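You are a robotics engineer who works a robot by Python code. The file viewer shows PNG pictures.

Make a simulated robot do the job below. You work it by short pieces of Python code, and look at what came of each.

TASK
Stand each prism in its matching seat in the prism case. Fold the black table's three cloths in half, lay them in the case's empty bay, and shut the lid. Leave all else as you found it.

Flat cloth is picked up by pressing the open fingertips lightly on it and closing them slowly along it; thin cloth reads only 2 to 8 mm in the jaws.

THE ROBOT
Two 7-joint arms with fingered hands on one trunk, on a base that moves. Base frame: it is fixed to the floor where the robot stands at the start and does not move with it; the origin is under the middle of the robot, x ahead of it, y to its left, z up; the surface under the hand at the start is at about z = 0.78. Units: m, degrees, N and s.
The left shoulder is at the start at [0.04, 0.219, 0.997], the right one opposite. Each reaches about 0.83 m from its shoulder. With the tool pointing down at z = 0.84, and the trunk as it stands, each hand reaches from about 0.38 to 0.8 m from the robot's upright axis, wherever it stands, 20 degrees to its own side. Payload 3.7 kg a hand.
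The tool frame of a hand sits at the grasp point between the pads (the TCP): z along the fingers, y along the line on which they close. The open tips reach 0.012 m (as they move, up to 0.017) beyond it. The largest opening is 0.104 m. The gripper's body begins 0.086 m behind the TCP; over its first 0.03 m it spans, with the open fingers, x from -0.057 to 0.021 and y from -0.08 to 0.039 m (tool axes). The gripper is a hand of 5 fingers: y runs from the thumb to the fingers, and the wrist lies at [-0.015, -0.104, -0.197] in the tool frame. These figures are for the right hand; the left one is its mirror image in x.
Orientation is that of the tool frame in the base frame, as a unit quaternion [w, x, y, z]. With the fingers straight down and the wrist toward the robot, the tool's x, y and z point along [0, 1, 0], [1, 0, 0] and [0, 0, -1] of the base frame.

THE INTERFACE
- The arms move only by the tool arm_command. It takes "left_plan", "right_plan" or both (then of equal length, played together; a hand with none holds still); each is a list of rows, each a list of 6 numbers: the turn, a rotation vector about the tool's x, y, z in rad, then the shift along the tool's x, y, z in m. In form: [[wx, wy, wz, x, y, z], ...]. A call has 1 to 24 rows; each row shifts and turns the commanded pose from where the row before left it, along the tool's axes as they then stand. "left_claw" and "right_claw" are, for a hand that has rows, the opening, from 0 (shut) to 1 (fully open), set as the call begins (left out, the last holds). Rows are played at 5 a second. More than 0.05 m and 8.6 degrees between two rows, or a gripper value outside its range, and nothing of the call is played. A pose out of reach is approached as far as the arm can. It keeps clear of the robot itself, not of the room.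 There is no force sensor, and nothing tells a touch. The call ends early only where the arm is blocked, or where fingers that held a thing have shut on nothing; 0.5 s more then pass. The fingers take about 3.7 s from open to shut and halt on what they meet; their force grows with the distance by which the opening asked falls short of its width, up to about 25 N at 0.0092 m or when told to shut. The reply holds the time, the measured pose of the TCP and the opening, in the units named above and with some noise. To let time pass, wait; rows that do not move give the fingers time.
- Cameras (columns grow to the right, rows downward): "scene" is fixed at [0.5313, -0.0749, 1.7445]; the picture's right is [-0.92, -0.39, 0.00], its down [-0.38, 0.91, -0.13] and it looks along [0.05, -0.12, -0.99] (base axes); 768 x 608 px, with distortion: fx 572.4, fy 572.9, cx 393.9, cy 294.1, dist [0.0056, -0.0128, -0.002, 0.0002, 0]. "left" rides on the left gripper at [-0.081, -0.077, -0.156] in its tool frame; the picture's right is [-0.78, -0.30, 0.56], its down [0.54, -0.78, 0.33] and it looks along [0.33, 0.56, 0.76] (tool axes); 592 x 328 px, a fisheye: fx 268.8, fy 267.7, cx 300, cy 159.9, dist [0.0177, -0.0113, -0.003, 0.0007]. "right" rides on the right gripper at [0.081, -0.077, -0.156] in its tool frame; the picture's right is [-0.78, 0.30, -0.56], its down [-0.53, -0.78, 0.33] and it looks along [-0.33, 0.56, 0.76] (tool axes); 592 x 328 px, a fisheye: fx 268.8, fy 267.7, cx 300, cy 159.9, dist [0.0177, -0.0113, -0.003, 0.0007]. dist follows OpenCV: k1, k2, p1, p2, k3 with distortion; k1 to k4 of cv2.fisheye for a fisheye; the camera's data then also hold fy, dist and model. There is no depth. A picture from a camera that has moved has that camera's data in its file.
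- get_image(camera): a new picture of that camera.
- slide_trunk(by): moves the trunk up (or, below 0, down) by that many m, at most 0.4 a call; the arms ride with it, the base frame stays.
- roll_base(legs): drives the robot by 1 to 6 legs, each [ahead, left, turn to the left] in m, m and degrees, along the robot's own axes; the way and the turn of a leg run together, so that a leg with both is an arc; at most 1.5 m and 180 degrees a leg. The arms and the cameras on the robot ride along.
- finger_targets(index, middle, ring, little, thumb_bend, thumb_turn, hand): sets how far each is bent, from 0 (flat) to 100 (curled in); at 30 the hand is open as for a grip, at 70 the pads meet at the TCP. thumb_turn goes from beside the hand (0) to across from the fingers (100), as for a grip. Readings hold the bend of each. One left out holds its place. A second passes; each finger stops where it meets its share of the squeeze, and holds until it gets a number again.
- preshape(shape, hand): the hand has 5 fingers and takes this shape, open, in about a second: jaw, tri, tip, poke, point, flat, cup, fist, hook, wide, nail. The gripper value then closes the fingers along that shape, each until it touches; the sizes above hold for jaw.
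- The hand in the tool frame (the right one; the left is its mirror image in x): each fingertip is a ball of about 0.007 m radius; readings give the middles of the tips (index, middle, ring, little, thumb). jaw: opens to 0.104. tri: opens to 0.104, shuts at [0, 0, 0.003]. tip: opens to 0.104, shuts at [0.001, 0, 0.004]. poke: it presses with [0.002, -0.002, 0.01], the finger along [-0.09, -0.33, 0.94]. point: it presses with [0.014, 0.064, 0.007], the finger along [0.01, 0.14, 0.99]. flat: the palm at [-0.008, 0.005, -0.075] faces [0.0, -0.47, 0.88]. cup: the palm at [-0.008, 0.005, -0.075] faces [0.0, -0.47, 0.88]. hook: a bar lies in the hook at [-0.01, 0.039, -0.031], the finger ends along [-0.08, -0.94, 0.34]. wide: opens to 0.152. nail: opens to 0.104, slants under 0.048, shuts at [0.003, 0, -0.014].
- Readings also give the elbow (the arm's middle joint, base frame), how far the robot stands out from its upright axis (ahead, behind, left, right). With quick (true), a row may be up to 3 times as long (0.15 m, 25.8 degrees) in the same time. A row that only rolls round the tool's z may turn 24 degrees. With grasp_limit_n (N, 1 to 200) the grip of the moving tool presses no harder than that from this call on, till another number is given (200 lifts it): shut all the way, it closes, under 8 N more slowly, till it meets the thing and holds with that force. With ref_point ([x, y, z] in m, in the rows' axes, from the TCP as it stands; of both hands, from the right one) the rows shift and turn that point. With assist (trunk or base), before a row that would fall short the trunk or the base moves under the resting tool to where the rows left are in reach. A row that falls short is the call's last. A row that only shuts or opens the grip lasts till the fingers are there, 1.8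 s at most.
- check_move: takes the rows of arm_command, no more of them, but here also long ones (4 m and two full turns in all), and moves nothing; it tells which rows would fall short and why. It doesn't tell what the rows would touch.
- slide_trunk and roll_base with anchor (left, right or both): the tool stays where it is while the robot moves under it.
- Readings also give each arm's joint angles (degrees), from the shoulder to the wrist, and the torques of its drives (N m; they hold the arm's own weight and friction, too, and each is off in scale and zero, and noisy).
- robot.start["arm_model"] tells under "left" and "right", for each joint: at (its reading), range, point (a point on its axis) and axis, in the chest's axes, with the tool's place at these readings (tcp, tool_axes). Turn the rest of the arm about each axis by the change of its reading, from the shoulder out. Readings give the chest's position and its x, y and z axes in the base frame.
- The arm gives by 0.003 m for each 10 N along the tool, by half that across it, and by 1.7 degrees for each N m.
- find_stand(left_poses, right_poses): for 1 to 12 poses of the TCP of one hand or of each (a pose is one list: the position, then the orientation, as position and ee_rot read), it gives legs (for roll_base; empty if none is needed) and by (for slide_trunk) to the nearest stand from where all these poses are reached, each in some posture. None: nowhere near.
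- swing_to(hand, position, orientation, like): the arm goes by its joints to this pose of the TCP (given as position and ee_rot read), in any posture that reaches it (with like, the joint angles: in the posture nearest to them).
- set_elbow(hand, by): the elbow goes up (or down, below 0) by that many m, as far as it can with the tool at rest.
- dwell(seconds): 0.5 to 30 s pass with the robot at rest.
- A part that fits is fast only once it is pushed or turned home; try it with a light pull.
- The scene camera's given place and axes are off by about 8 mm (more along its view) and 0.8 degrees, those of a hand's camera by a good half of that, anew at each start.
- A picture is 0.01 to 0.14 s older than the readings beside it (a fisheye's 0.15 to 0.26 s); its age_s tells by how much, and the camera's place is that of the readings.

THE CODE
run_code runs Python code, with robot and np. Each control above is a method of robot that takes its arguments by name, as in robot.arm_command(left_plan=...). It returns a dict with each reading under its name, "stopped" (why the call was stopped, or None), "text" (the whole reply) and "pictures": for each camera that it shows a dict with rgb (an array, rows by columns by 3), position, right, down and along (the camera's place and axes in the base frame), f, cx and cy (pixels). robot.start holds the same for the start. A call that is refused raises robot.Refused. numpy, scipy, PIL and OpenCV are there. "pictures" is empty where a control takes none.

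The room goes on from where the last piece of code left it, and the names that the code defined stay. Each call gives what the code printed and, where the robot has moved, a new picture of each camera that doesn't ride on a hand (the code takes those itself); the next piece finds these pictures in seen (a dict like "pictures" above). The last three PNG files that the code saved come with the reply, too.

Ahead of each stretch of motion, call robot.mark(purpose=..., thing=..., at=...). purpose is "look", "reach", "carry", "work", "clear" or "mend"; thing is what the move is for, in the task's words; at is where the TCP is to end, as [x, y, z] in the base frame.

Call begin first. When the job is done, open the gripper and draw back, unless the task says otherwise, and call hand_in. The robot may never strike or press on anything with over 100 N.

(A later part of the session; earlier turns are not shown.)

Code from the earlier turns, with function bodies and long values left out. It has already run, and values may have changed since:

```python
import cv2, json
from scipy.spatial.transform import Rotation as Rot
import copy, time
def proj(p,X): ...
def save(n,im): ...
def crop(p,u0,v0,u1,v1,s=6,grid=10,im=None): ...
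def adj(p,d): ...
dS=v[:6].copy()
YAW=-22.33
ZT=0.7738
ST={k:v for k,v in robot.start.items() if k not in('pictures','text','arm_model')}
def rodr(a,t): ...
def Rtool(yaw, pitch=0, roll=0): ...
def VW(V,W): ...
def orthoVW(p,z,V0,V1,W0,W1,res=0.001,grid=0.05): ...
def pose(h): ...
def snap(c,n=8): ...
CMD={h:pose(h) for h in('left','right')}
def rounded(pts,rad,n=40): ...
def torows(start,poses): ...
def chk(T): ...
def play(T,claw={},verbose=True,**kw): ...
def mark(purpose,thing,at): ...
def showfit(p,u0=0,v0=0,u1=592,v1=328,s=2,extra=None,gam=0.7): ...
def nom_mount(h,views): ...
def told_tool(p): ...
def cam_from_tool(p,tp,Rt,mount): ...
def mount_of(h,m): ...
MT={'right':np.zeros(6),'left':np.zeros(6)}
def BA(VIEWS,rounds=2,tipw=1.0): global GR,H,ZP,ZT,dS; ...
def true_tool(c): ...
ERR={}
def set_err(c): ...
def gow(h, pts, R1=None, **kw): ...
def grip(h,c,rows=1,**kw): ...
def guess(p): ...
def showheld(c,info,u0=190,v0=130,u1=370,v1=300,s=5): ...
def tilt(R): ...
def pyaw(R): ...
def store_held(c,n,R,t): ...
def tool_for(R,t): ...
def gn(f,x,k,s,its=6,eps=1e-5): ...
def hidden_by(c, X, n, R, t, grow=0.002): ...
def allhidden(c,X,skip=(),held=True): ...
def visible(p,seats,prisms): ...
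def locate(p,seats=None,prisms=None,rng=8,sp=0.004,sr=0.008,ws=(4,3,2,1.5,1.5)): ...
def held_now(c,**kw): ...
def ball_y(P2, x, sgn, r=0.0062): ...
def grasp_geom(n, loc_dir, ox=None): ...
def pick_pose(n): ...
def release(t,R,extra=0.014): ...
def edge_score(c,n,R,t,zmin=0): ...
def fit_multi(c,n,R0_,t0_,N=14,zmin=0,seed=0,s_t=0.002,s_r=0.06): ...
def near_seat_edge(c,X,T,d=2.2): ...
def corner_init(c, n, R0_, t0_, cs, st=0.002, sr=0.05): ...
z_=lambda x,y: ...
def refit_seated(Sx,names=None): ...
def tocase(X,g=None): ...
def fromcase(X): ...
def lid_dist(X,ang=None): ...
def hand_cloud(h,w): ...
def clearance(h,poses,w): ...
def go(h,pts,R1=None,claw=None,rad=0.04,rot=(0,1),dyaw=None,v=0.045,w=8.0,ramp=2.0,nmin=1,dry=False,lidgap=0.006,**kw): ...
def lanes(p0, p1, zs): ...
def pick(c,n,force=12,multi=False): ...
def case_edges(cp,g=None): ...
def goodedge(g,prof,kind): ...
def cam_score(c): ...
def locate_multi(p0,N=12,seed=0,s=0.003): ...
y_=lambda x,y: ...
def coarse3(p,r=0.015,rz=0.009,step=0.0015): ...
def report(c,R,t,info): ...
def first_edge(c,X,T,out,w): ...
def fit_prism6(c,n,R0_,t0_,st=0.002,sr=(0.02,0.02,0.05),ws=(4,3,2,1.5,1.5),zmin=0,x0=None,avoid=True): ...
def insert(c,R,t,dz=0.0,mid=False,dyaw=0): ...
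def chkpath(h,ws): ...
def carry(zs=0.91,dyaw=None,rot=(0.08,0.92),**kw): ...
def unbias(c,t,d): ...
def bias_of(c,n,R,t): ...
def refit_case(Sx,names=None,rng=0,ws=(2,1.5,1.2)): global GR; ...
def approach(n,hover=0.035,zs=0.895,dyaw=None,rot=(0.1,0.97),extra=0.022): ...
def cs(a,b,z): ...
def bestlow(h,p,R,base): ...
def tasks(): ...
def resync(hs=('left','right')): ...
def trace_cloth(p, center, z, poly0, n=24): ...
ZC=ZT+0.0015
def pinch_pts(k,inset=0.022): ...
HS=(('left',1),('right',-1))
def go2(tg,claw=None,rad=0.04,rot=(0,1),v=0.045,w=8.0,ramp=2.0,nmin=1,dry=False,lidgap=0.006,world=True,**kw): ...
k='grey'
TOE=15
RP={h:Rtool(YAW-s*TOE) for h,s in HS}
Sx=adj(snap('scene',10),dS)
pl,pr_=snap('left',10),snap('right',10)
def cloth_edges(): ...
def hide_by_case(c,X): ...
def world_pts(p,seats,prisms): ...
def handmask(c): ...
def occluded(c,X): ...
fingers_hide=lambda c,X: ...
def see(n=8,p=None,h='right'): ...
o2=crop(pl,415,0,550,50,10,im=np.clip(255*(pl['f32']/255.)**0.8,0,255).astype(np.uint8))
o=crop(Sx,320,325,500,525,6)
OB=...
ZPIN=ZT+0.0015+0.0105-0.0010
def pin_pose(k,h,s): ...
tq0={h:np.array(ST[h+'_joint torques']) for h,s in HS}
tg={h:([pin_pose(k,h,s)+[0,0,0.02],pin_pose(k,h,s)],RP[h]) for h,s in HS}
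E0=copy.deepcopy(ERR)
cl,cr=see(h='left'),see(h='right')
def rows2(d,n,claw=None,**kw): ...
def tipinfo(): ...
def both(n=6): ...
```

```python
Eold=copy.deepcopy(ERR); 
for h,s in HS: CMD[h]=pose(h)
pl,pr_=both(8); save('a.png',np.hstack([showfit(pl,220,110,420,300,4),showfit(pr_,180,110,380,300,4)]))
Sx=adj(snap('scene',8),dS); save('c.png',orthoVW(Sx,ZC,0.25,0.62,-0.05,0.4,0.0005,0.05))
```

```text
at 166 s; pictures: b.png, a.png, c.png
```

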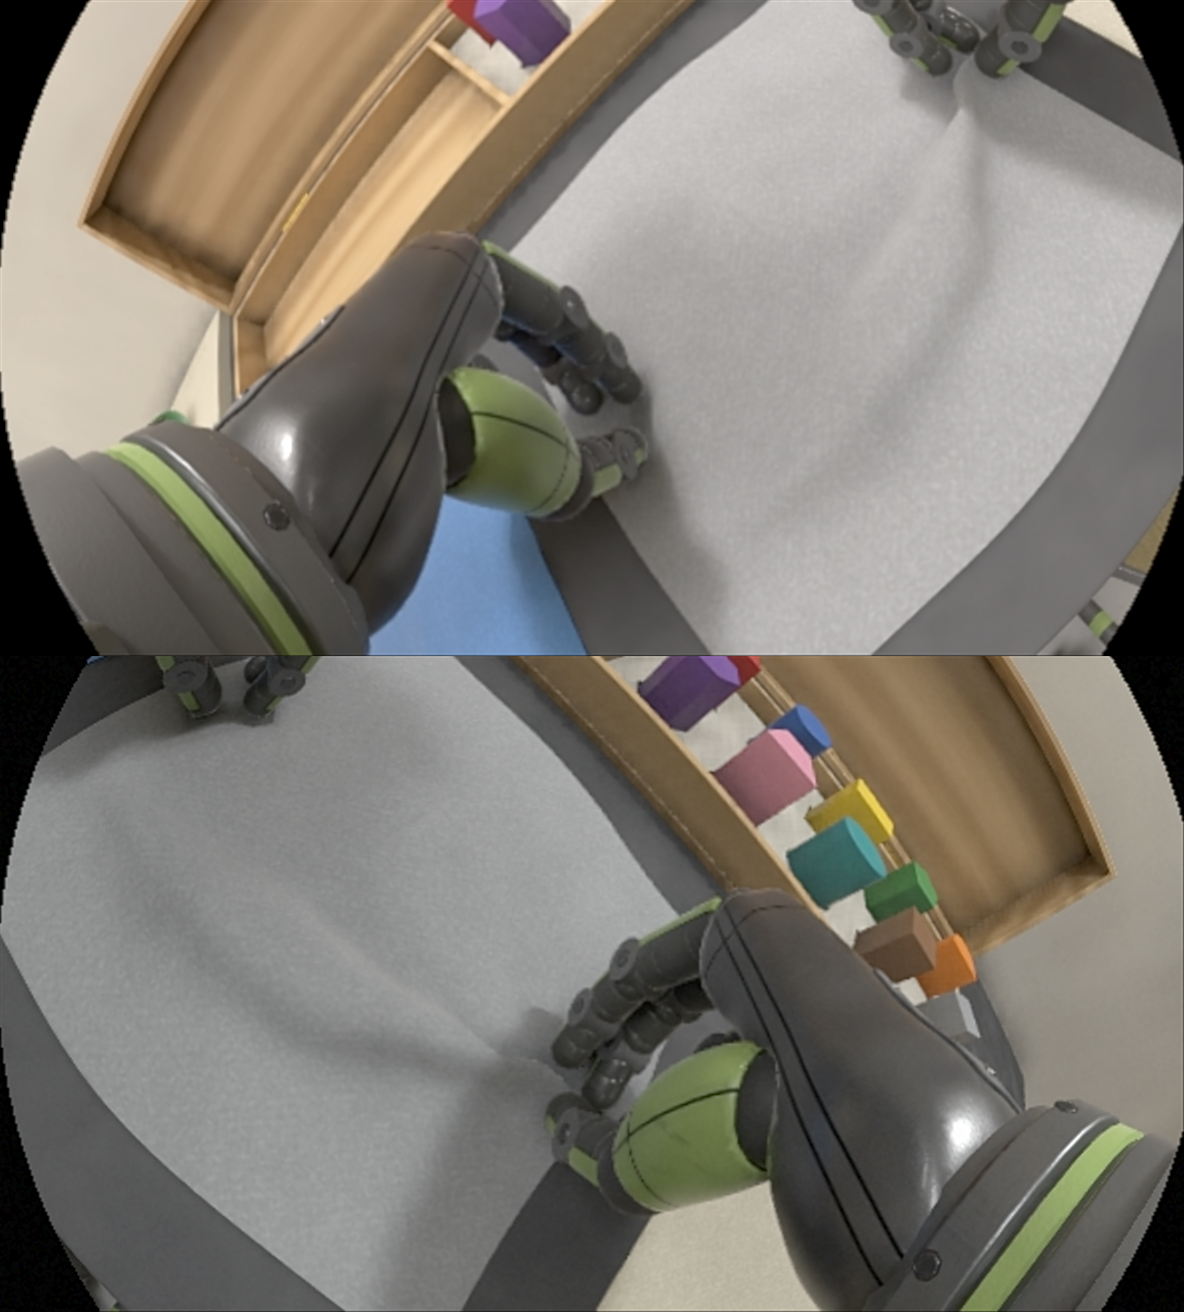

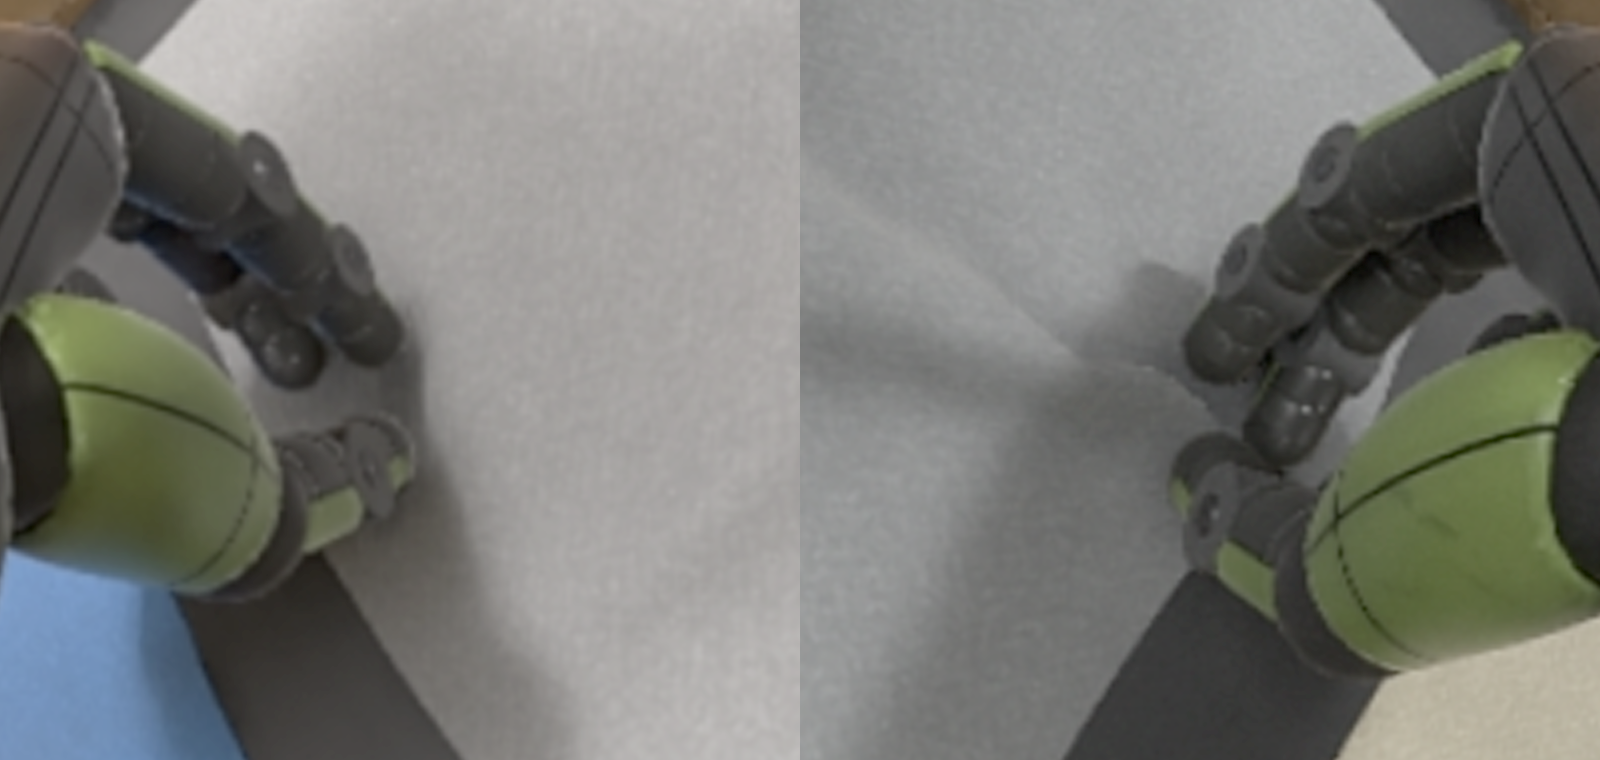

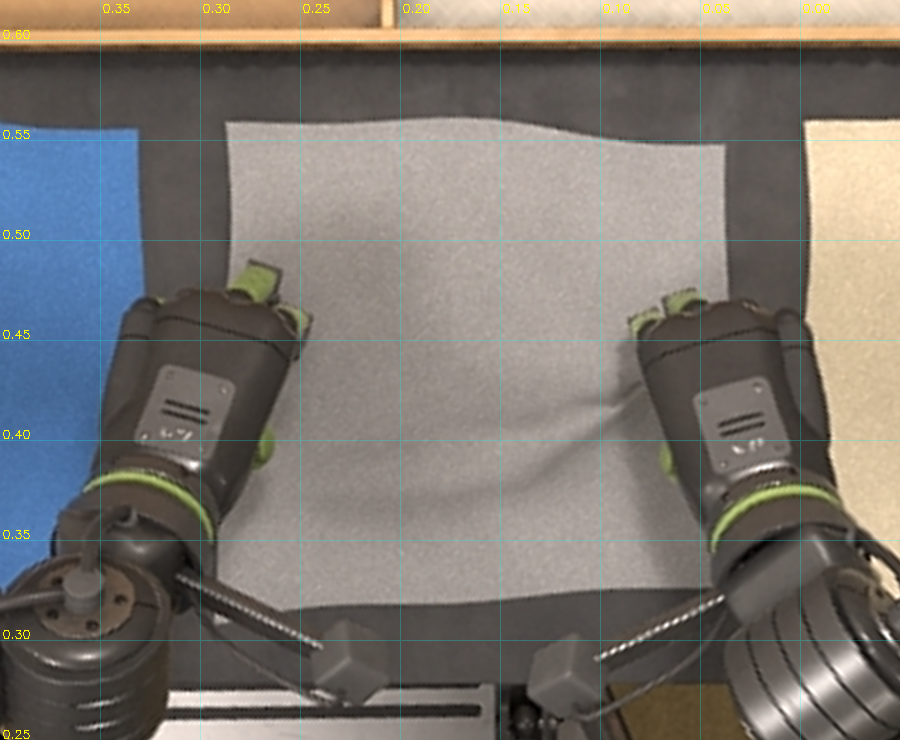

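```python
def hand1(h,pts,n,claw=None,**kw):
    p,R=CMD[h]; P=rounded([p]+list(pts),1e-4); T={h:[(P[int(round((i+1)/n*(len(P)-1)))],R) for i in range(n)]}
    return play(T,{} if claw is None else{h:claw},**kw)
def safe(f,*a,**k):
    try: return f(*a,**k)
    except RuntimeError as e:
        print('ERR',e)
        for h,s in HS: CMD[h]=pose(h)
_play=play
def play(T,claw={},verbose=True,**kw):
    n=len(next(iter(T.values()))); k=int(np.ceil(n/24)); m=int(np.ceil(n/k))
    for i in range(0,n,m):
        a={h+'_plan':torows(CMD[h],ps[i:i+m]) for h,ps in T.items()}
        if i==0: a.update({h+'_claw':float(c) for h,c in claw.items()})
        r=robot.arm_command(**a,**kw); ST.update({k_:v for k_,v in r.items() if k_ not in('pictures','text')}); bad=False
        for h,ps in T.items():
            CMD[h]=ps[i:i+m][-1]; p,R=pose(h); dp=p-CMD[h][0]; dr=np.degrees(Rot.from_matrix(R@CMD[h][1].T).as_rotvec())
            if verbose: print(h,'rows',len(ps[i:i+m]),'at',p,'off mm',np.round(dp*1000,1),'deg',np.round(dr,1),'open',ST[h+'_opening'],'t',ST['time_s'])
            if np.linalg.norm(dp)>0.014: bad=True
        if r['stopped'] or bad:
            if r['stopped']:
                for h in T: CMD[h]=pose(h)
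            raise RuntimeError('stopped: '+str(r['stopped']))
    return r
h='left'; p0,R0_=CMD[h]; ZL=p0[2]
mark('mend','grey cloth',p0)
T={h:[(p0+[0,0,z],R0_) for z in(0.006,0.008,0.008,0.008,0.008,0.008,0.008,0.008,0.006,0.003)]}
safe(play,T,{h:0.56},grasp_limit_n=20); tipinfo(); TQ=np.array(ST['left_joint torques'])
pl,pr_=both(6)
```

```text
left rows 10 at [0.5115 0.0787 0.7976] off mm [ 0.6  0.3 -1. ] deg [0. 0. 0.] open 0.0586 t 168.9
left open 0.0586 [[-0.0095, 0.0357, 0.0048], [0.0089, 0.0362, 0.0042], [-0.0005, -0.0385, 0.0033]] off [ 0.6  0.3 -1. ]
right open 0.0048 [[0.0079, 0.007, 0.0033], [-0.0092, -0.0004, 0.0036], [0.0015, -0.01, 0.0011]] off [0.3 0.  0.7]
at 169 s; pictures: scene, b.png
```

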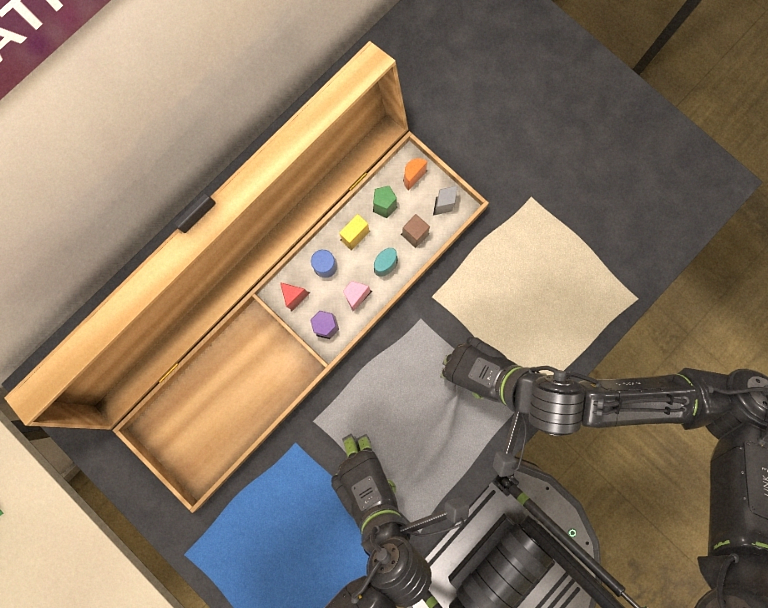

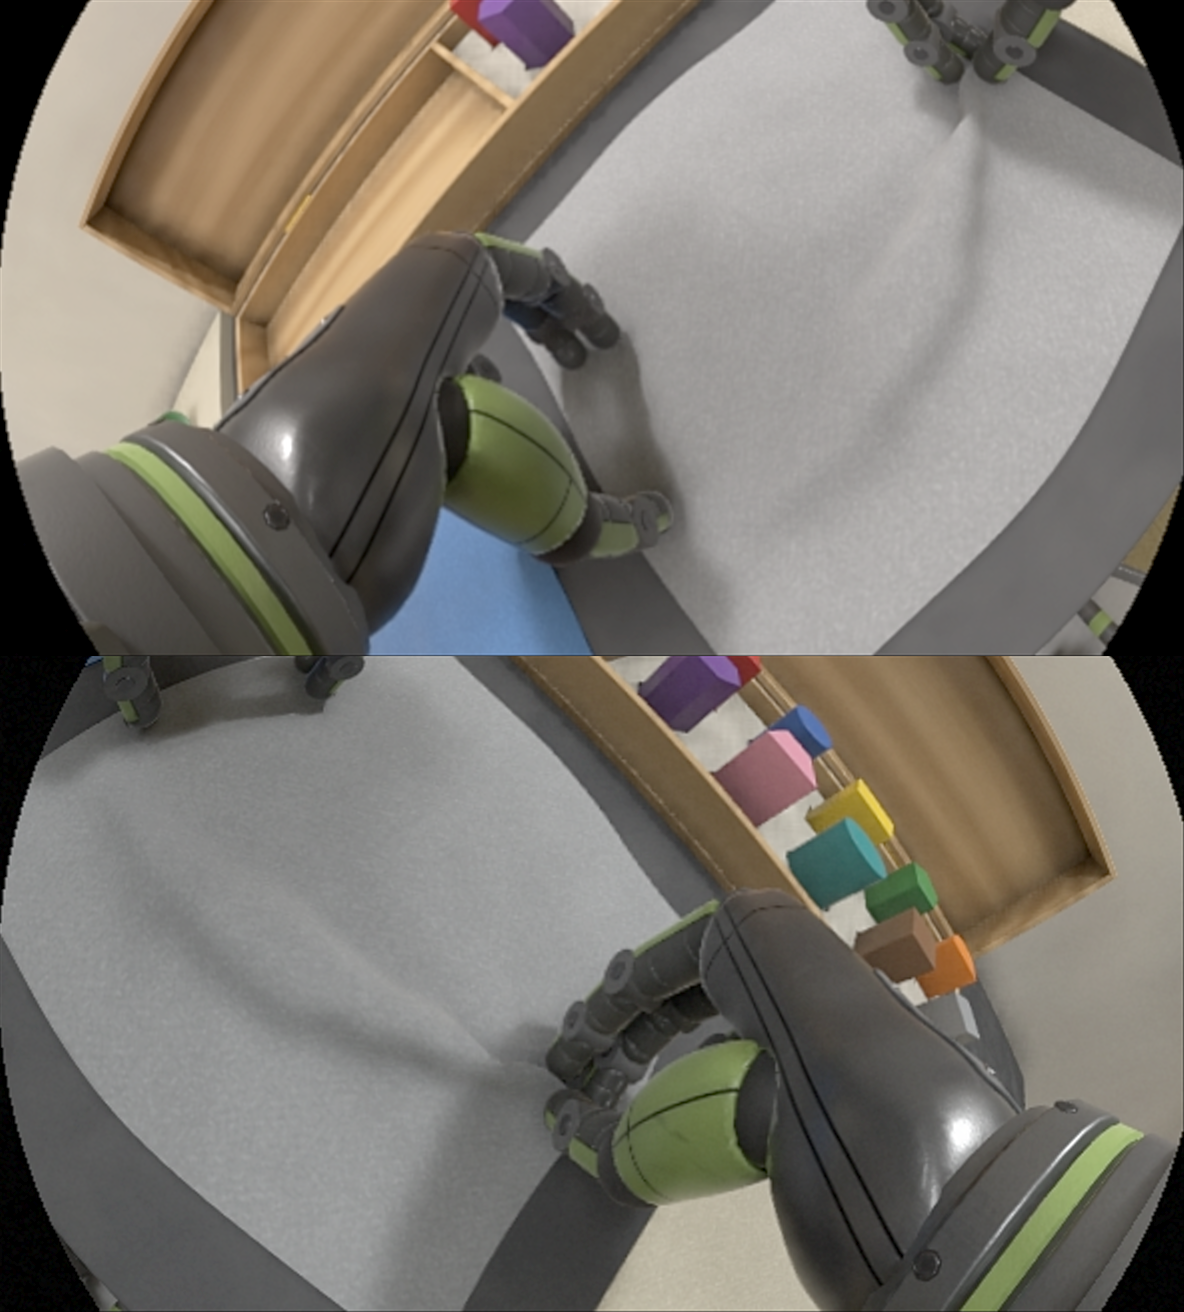

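```python
FLAT=['blue','beige']
for h,s in HS: ERR[h]=(Eold[h][0]*[1,1,0]+[0,0,-0.008 if h=='left' else -0.006],Eold[h][1])
pl,pr_=snap('left',16),snap('right',16)
FLAT=['blue','beige','grey']; cl=see(p=pl); cr=see(p=pr_)
for h,c in(('left',cl),('right',cr)):
    tp,Rt=true_tool(c); print(h,'tips over table',[round((tp+Rt@ST[h+'_fingertips'][i])[2]-ZT,4) for i in(0,1,4)])
def enh(p,lo,hi): return np.clip(255*np.clip((p['f32']-lo)/(hi-lo),0,1)**0.7,0,255).astype(np.uint8)
save('a.png',np.vstack([crop(pr_,40,0,190,55,9,im=enh(pr_,20,140)),crop(pl,410,0,560,55,9,im=enh(pl,30,190))]))
save('b.png',np.hstack([crop(pl,270,140,360,290,7,im=enh(pl,30,170)),crop(pr_,230,150,320,300,7,im=enh(pr_,15,130))]))
```

```text
left scores [0.6  0.6  0.6  0.59 0.59] (201, 222, 291, 0.22)
err mm [-2.7  0.  -8.1] deg [ 0.13  1.42 -0.11]
right scores [0.72 0.72 0.72 0.72 0.72] (665, 683, 753, 0.28)
err mm [-1.6 -2.3 -5.1] deg [-0.44  0.72 -0.67]
left tips over table [np.float64(0.012), np.float64(0.0123), np.float64(0.0142)]
right tips over table [np.float64(0.0113), np.float64(0.011), np.float64(0.0134)]
at 169 s; pictures: a.png, b.png
```

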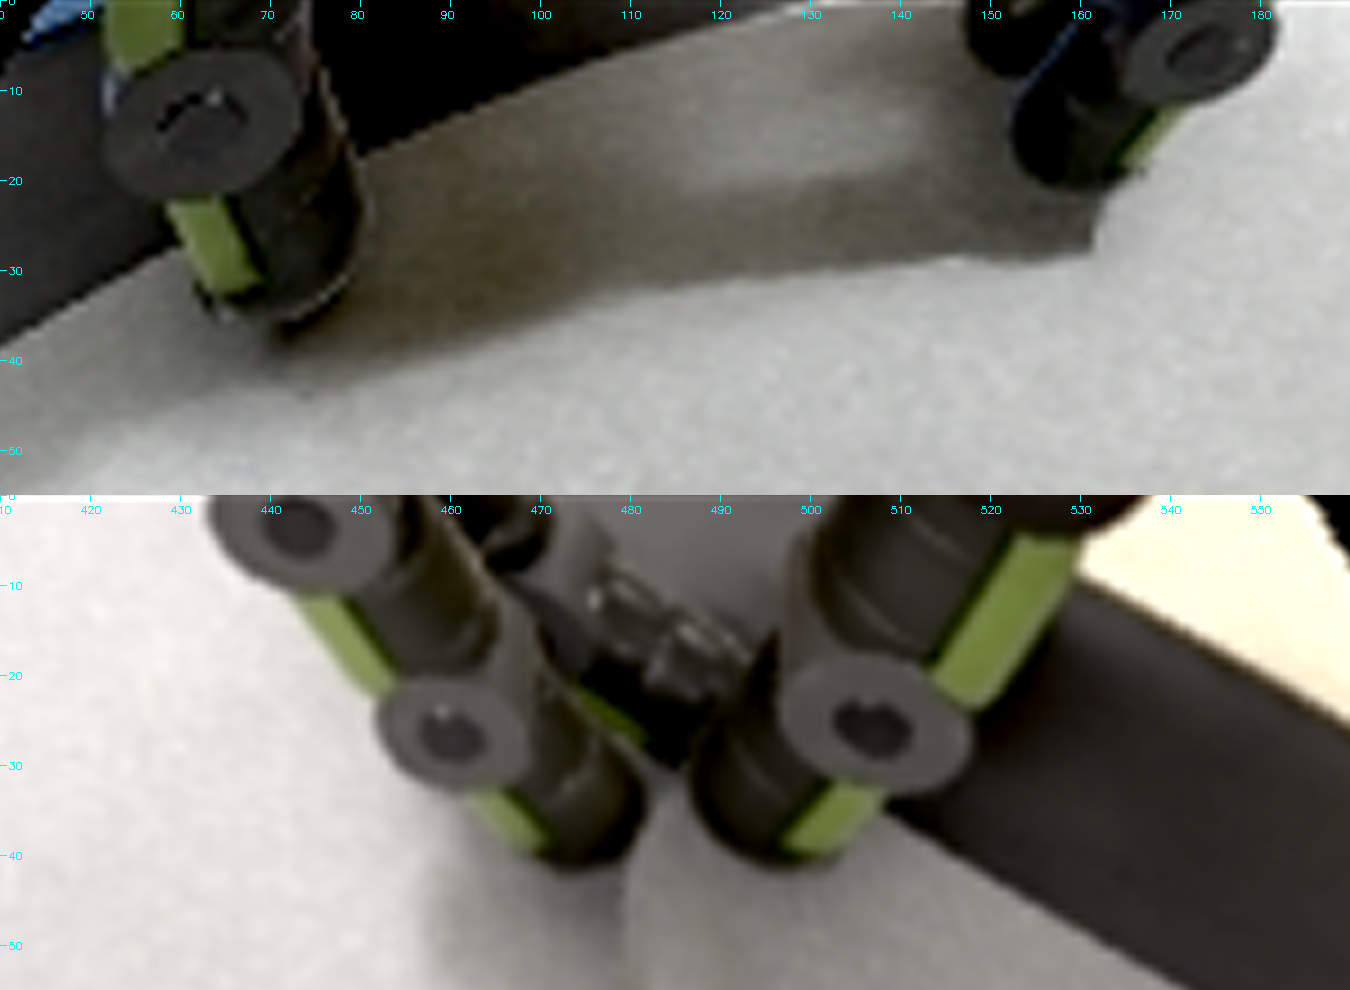

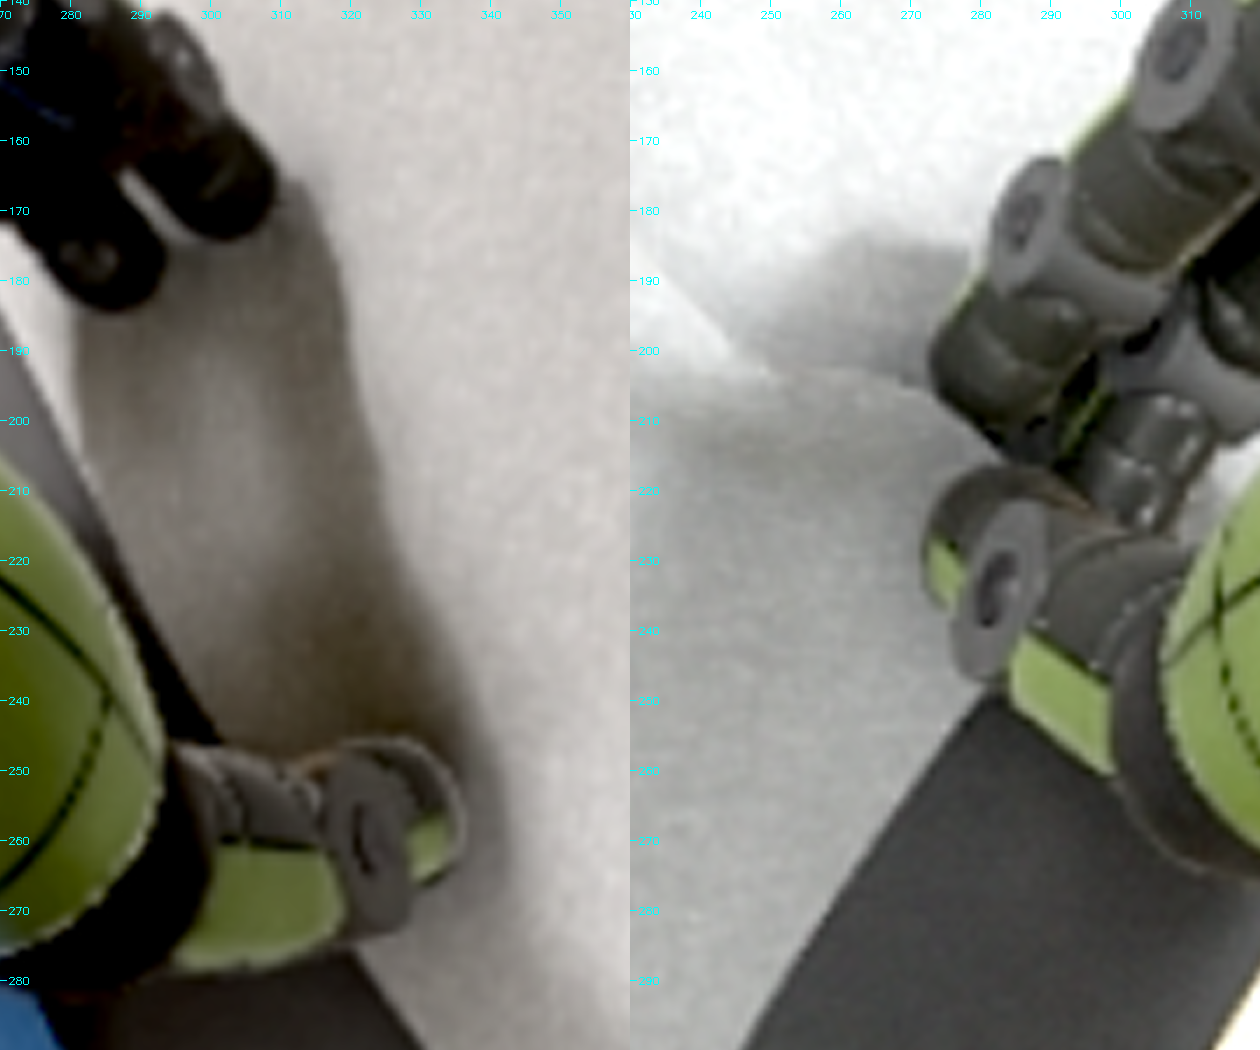

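```python
def told(h,n=12):
    ps=[robot.get_image(camera=h)['pictures'][h] for i in range(n)]; o=[]
    for p in ps: p['name']=h; o.append(told_tool(p))
    return np.mean([a for a,b in o],0),Rot.from_matrix([b for a,b in o]).mean().as_matrix()
def flow(a,b):
    g=lambda p:(lambda x:np.clip(128+12*(x-cv2.GaussianBlur(x,(0,0),3))/np.maximum(cv2.GaussianBlur(np.abs(x-cv2.GaussianBlur(x,(0,0),3)),(0,0),6),0.7),0,255).astype(np.uint8))(p['f32'].mean(2))
    D=cv2.DISOpticalFlow_create(cv2.DISOPTICAL_FLOW_PRESET_MEDIUM); D.setFinestScale(0); D.setPatchSize(16); return D.calc(g(a),g(b),None)
def showflow(a,b,u0,v0,u1,v1,s=4):
    F=flow(a,b); o=showfit({k_:v for k_,v in b.items() if k_!='obs'},u0,v0,u1,v1,s)
    for v_ in range(v0+4,v1,10):
        for u in range(u0+4,u1,10):
            d=F[v_,u]; cv2.line(o,(int((u-u0)*s),int((v_-v0)*s)),(int((u-u0+d[0])*s),int((v_-v0+d[1])*s)),(255,0,0),1,cv2.LINE_AA); cv2.circle(o,(int((u-u0+d[0])*s),int((v_-v0+d[1])*s)),2,(255,255,0),-1)
    return o
h='left'; p0,R0_=CMD[h]; b0=told(h)[0]-p0
R1_=R0_@rodr([1,0,0],np.radians(1.5)); print((R1_@[0,0.036,0])[2]-(R0_@[0,0.036,0])[2])
mark('mend','grey cloth',p0-[0,0,0.003])
safe(play,{h:[(p0-[0,0,0.002],R1_),(p0-[0,0,0.0035],R1_)]}); print('give',(told(h)[0]-CMD[h][0]-b0)*1e3,np.array(ST['left_joint torques'])-TQ); tipinfo()
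A1,B1_=snap('left',14),snap('right',14)
safe(play,{h:[CMD[h]]*2},{h:0.40}); print('give',(told(h)[0]-CMD[h][0]-b0)*1e3,np.array(ST['left_joint torques'])-TQ); tipinfo()
A2,B2_=snap('left',14),snap('right',14)
save('a.png',showflow(A1,A2,240,90,460,325)); save('b.png',showflow(B1_,B2_,20,0,280,120,5))
```

```text
-0.0009424479058297478
left rows 2 at [0.5117 0.0781 0.7956] off mm [ 0.8 -0.3  0.5] deg [-0.1 -0.4 -0. ] open 0.0586 t 169.6
give [ 0.0683 -0.7167  1.7565] [-0.58  0.49 -0.84 -0.37  0.31  0.09 -0.01]
left open 0.0586 [[-0.0095, 0.0357, 0.0048], [0.0089, 0.0362, 0.0042], [-0.0005, -0.0385, 0.0033]] off [ 0.8 -0.3  0.5]
right open 0.0048 [[0.0079, 0.007, 0.0033], [-0.0092, -0.0004, 0.0036], [0.0015, -0.01, 0.0011]] off [0.2 0.  0.7]
left rows 2 at [0.5126 0.0781 0.7957] off mm [ 1.7 -0.3  0.6] deg [-0.1 -0.5 -0.1] open 0.042 t 171.1
give [ 0.8994 -0.9578  1.67  ] [-1.45 -0.38 -1.74 -0.09  0.95  0.04 -0.11]
left open 0.042 [[-0.0092, 0.0284, 0.0042], [0.0081, 0.0296, 0.0037], [-0.0001, -0.029, 0.003]] off [ 1.7 -0.3  0.6]
right open 0.0048 [[0.0079, 0.007, 0.0033], [-0.0092, -0.0004, 0.0036], [0.0015, -0.01, 0.0011]] off [0.3 0.  0.6]
at 171 s; pictures: scene, a.png, b.png
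```

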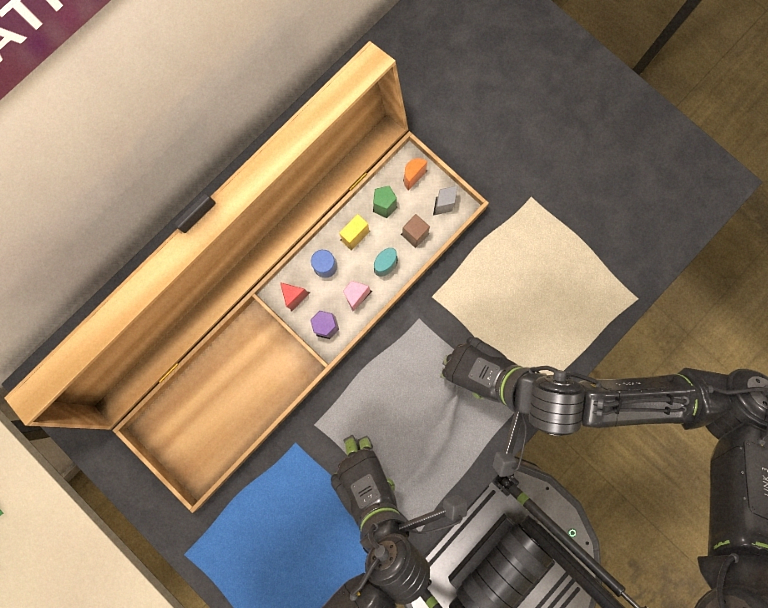

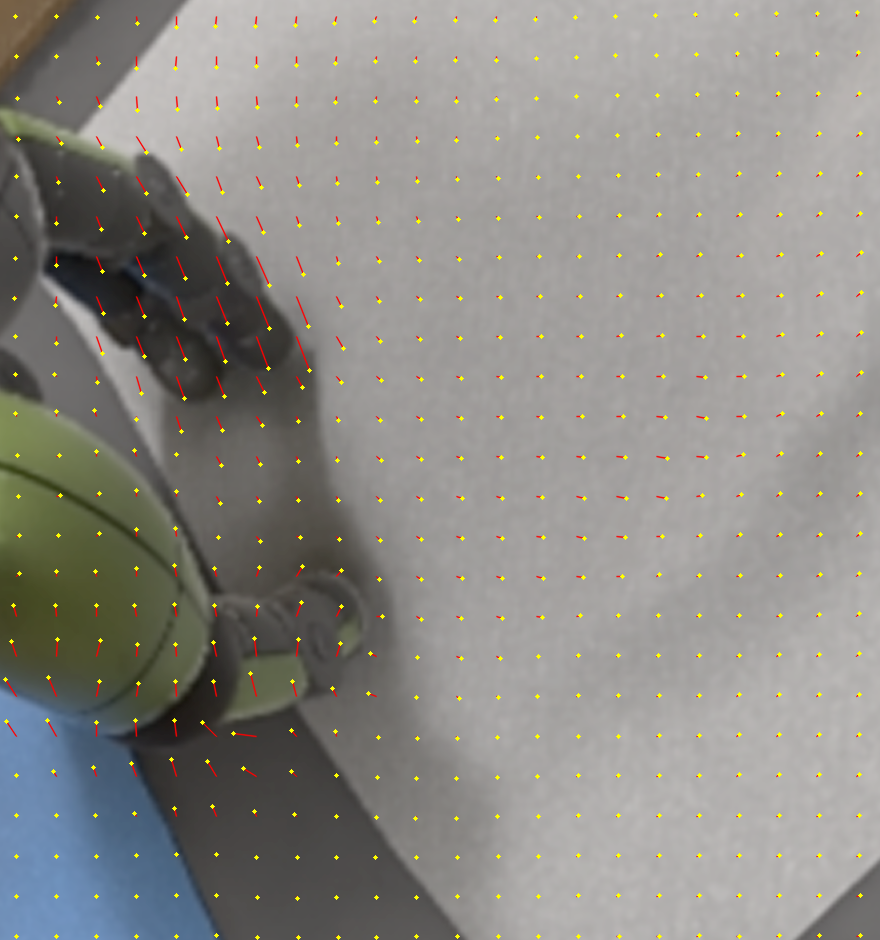

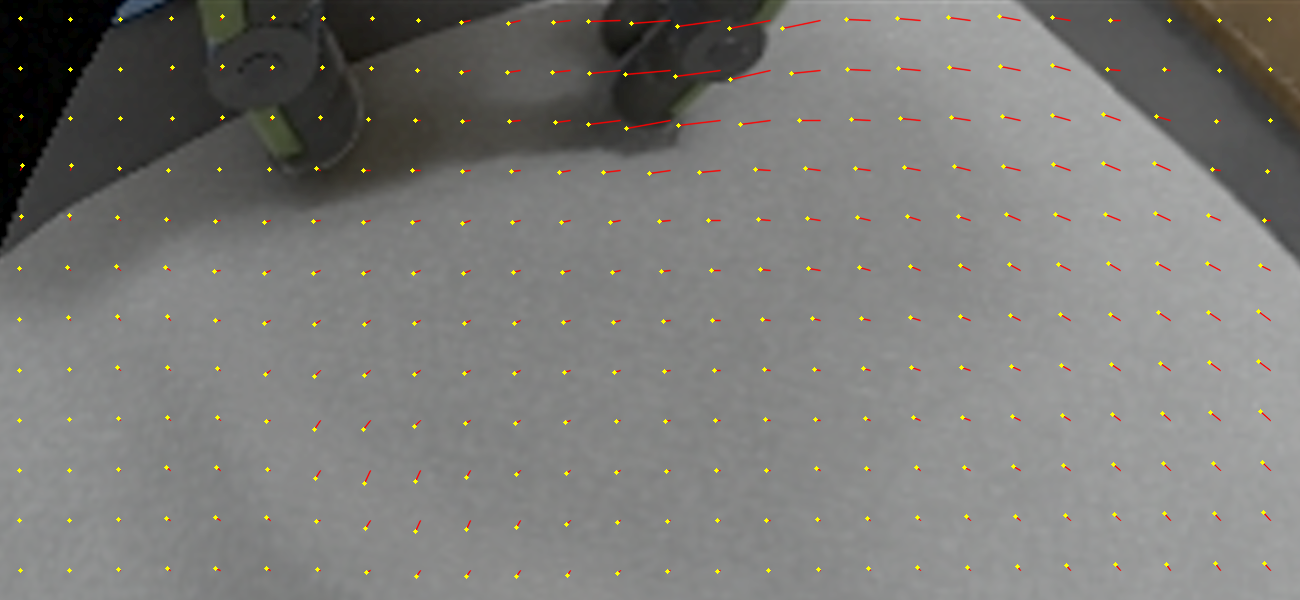

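```python
p0,R0_=CMD[h]; R1_=R0_@rodr([1,0,0],np.radians(-0.8))
safe(play,{h:[(p0-[0,0,0.002],R1_)]}); print('give',(told(h)[0]-CMD[h][0]-b0)*1e3,np.array(ST['left_joint torques'])-TQ); tipinfo()
A1,B1_=snap('left',14),snap('right',14)
safe(play,{h:[CMD[h]]*2},{h:0.24}); print('give',(told(h)[0]-CMD[h][0]-b0)*1e3,np.array(ST['left_joint torques'])-TQ); tipinfo()
A2,B2_=snap('left',14),snap('right',14)
save('a.png',showflow(A1,A2,240,90,460,325)); save('b.png',showflow(B1_,B2_,20,0,280,120,5))
```

```text
left rows 1 at [0.5127 0.0778 0.7951] off mm [ 1.8 -0.6  2. ] deg [-0.3 -0.4  0.1] open 0.0412 t 171.8
give [ 0.959  -0.9218  2.9051] [-2.67 -1.   -2.48 -0.3   1.28  0.06 -0.13]
left open 0.0412 [[-0.0082, 0.0277, 0.0034], [0.0075, 0.027, 0.0042], [-0.0001, -0.029, 0.003]] off [ 1.8 -0.6  2. ]
right open 0.0048 [[0.0079, 0.007, 0.0033], [-0.0092, -0.0004, 0.0036], [0.0015, -0.01, 0.0011]] off [0.2 0.1 0.7]
left rows 2 at [0.5125 0.0783 0.7939] off mm [ 1.6 -0.1  0.8] deg [-0.3 -0.3  0.2] open 0.0155 t 173.3
give [ 0.9512 -0.6718  1.7693] [-1.63 -0.76 -1.3   0.58  1.11  0.24 -0.14]
left open 0.0155 [[-0.0081, 0.0108, 0.0028], [0.0089, 0.0148, 0.0019], [-0.0005, -0.007, 0.0001]] off [ 1.6 -0.1  0.8]
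right open 0.0048 [[0.0079, 0.007, 0.0033], [-0.0092, -0.0004, 0.0036], [0.0015, -0.01, 0.0011]] off [0.4 0.1 0.7]
at 173 s; pictures: scene, a.png, b.png
```

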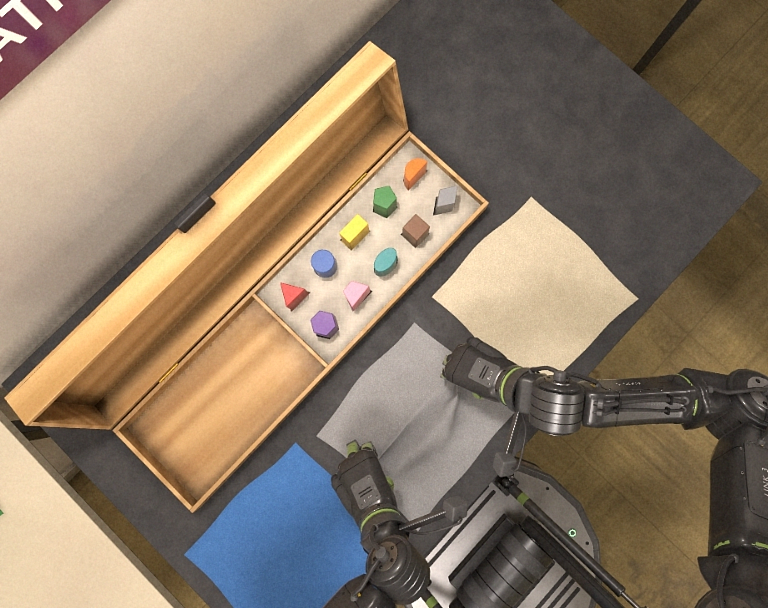

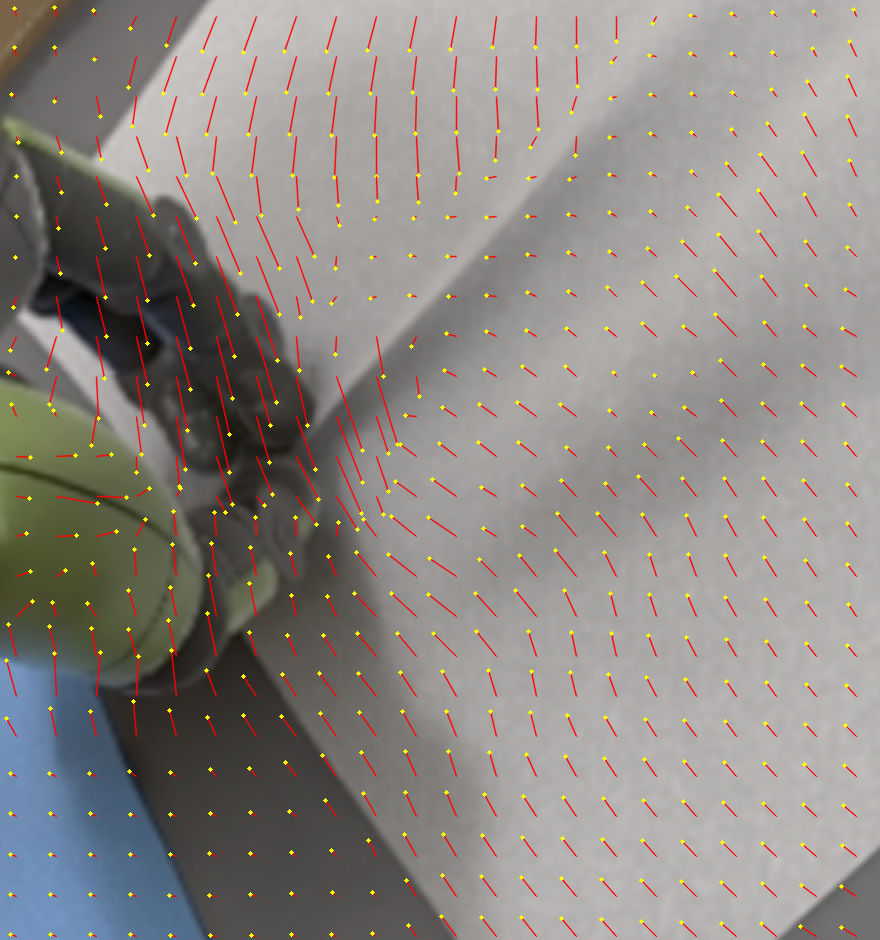

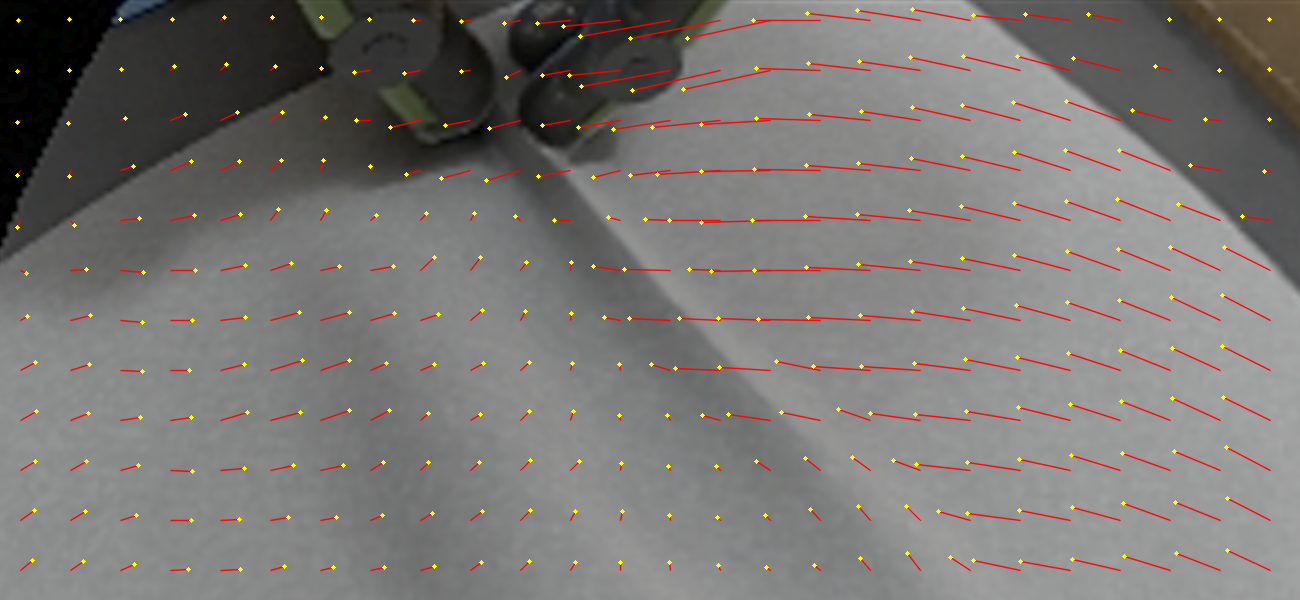

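```python
mark('work','grey cloth',CMD['left'][0])
safe(rows2,{'left':[0,0,0.0005],'right':[0,0,0]},2,claw=0,grasp_limit_n=25); tipinfo()
pl,pr_=both(8); Sx=adj(snap('scene',8),dS); save('c.png',orthoVW(Sx,ZC,0.25,0.62,-0.05,0.4,0.0005,0.05))
save('a.png',np.vstack([crop(pr_,40,0,190,55,9,im=enh(pr_,20,140)),crop(pl,410,0,560,55,9,im=enh(pl,30,190))]))
```

```text
left rows 2 at [0.5129 0.0783 0.7944] off mm [ 2.  -0.1  0.8] deg [-0.3 -0.1  0.2] open 0.004 t 174.6
right rows 2 at [ 0.4258 -0.1046  0.7931] off mm [0.4 0.2 0. ] deg [-0.  -0.   0.1] open 0.0 t 174.6
left open 0.004 [[-0.0093, 0.0078, 0.0045], [0.0086, 0.0059, 0.0016], [-0.0013, -0.003, 0.0002]] off [ 2.  -0.1  0.8]
right open 0.0 [[0.0064, 0.0075, 0.0042], [-0.0099, -0.0131, -0.0031], [0.0006, 0.0027, -0.0033]] off [0.4 0.2 0. ]
at 175 s; pictures: scene, b.png, c.png, a.png
```

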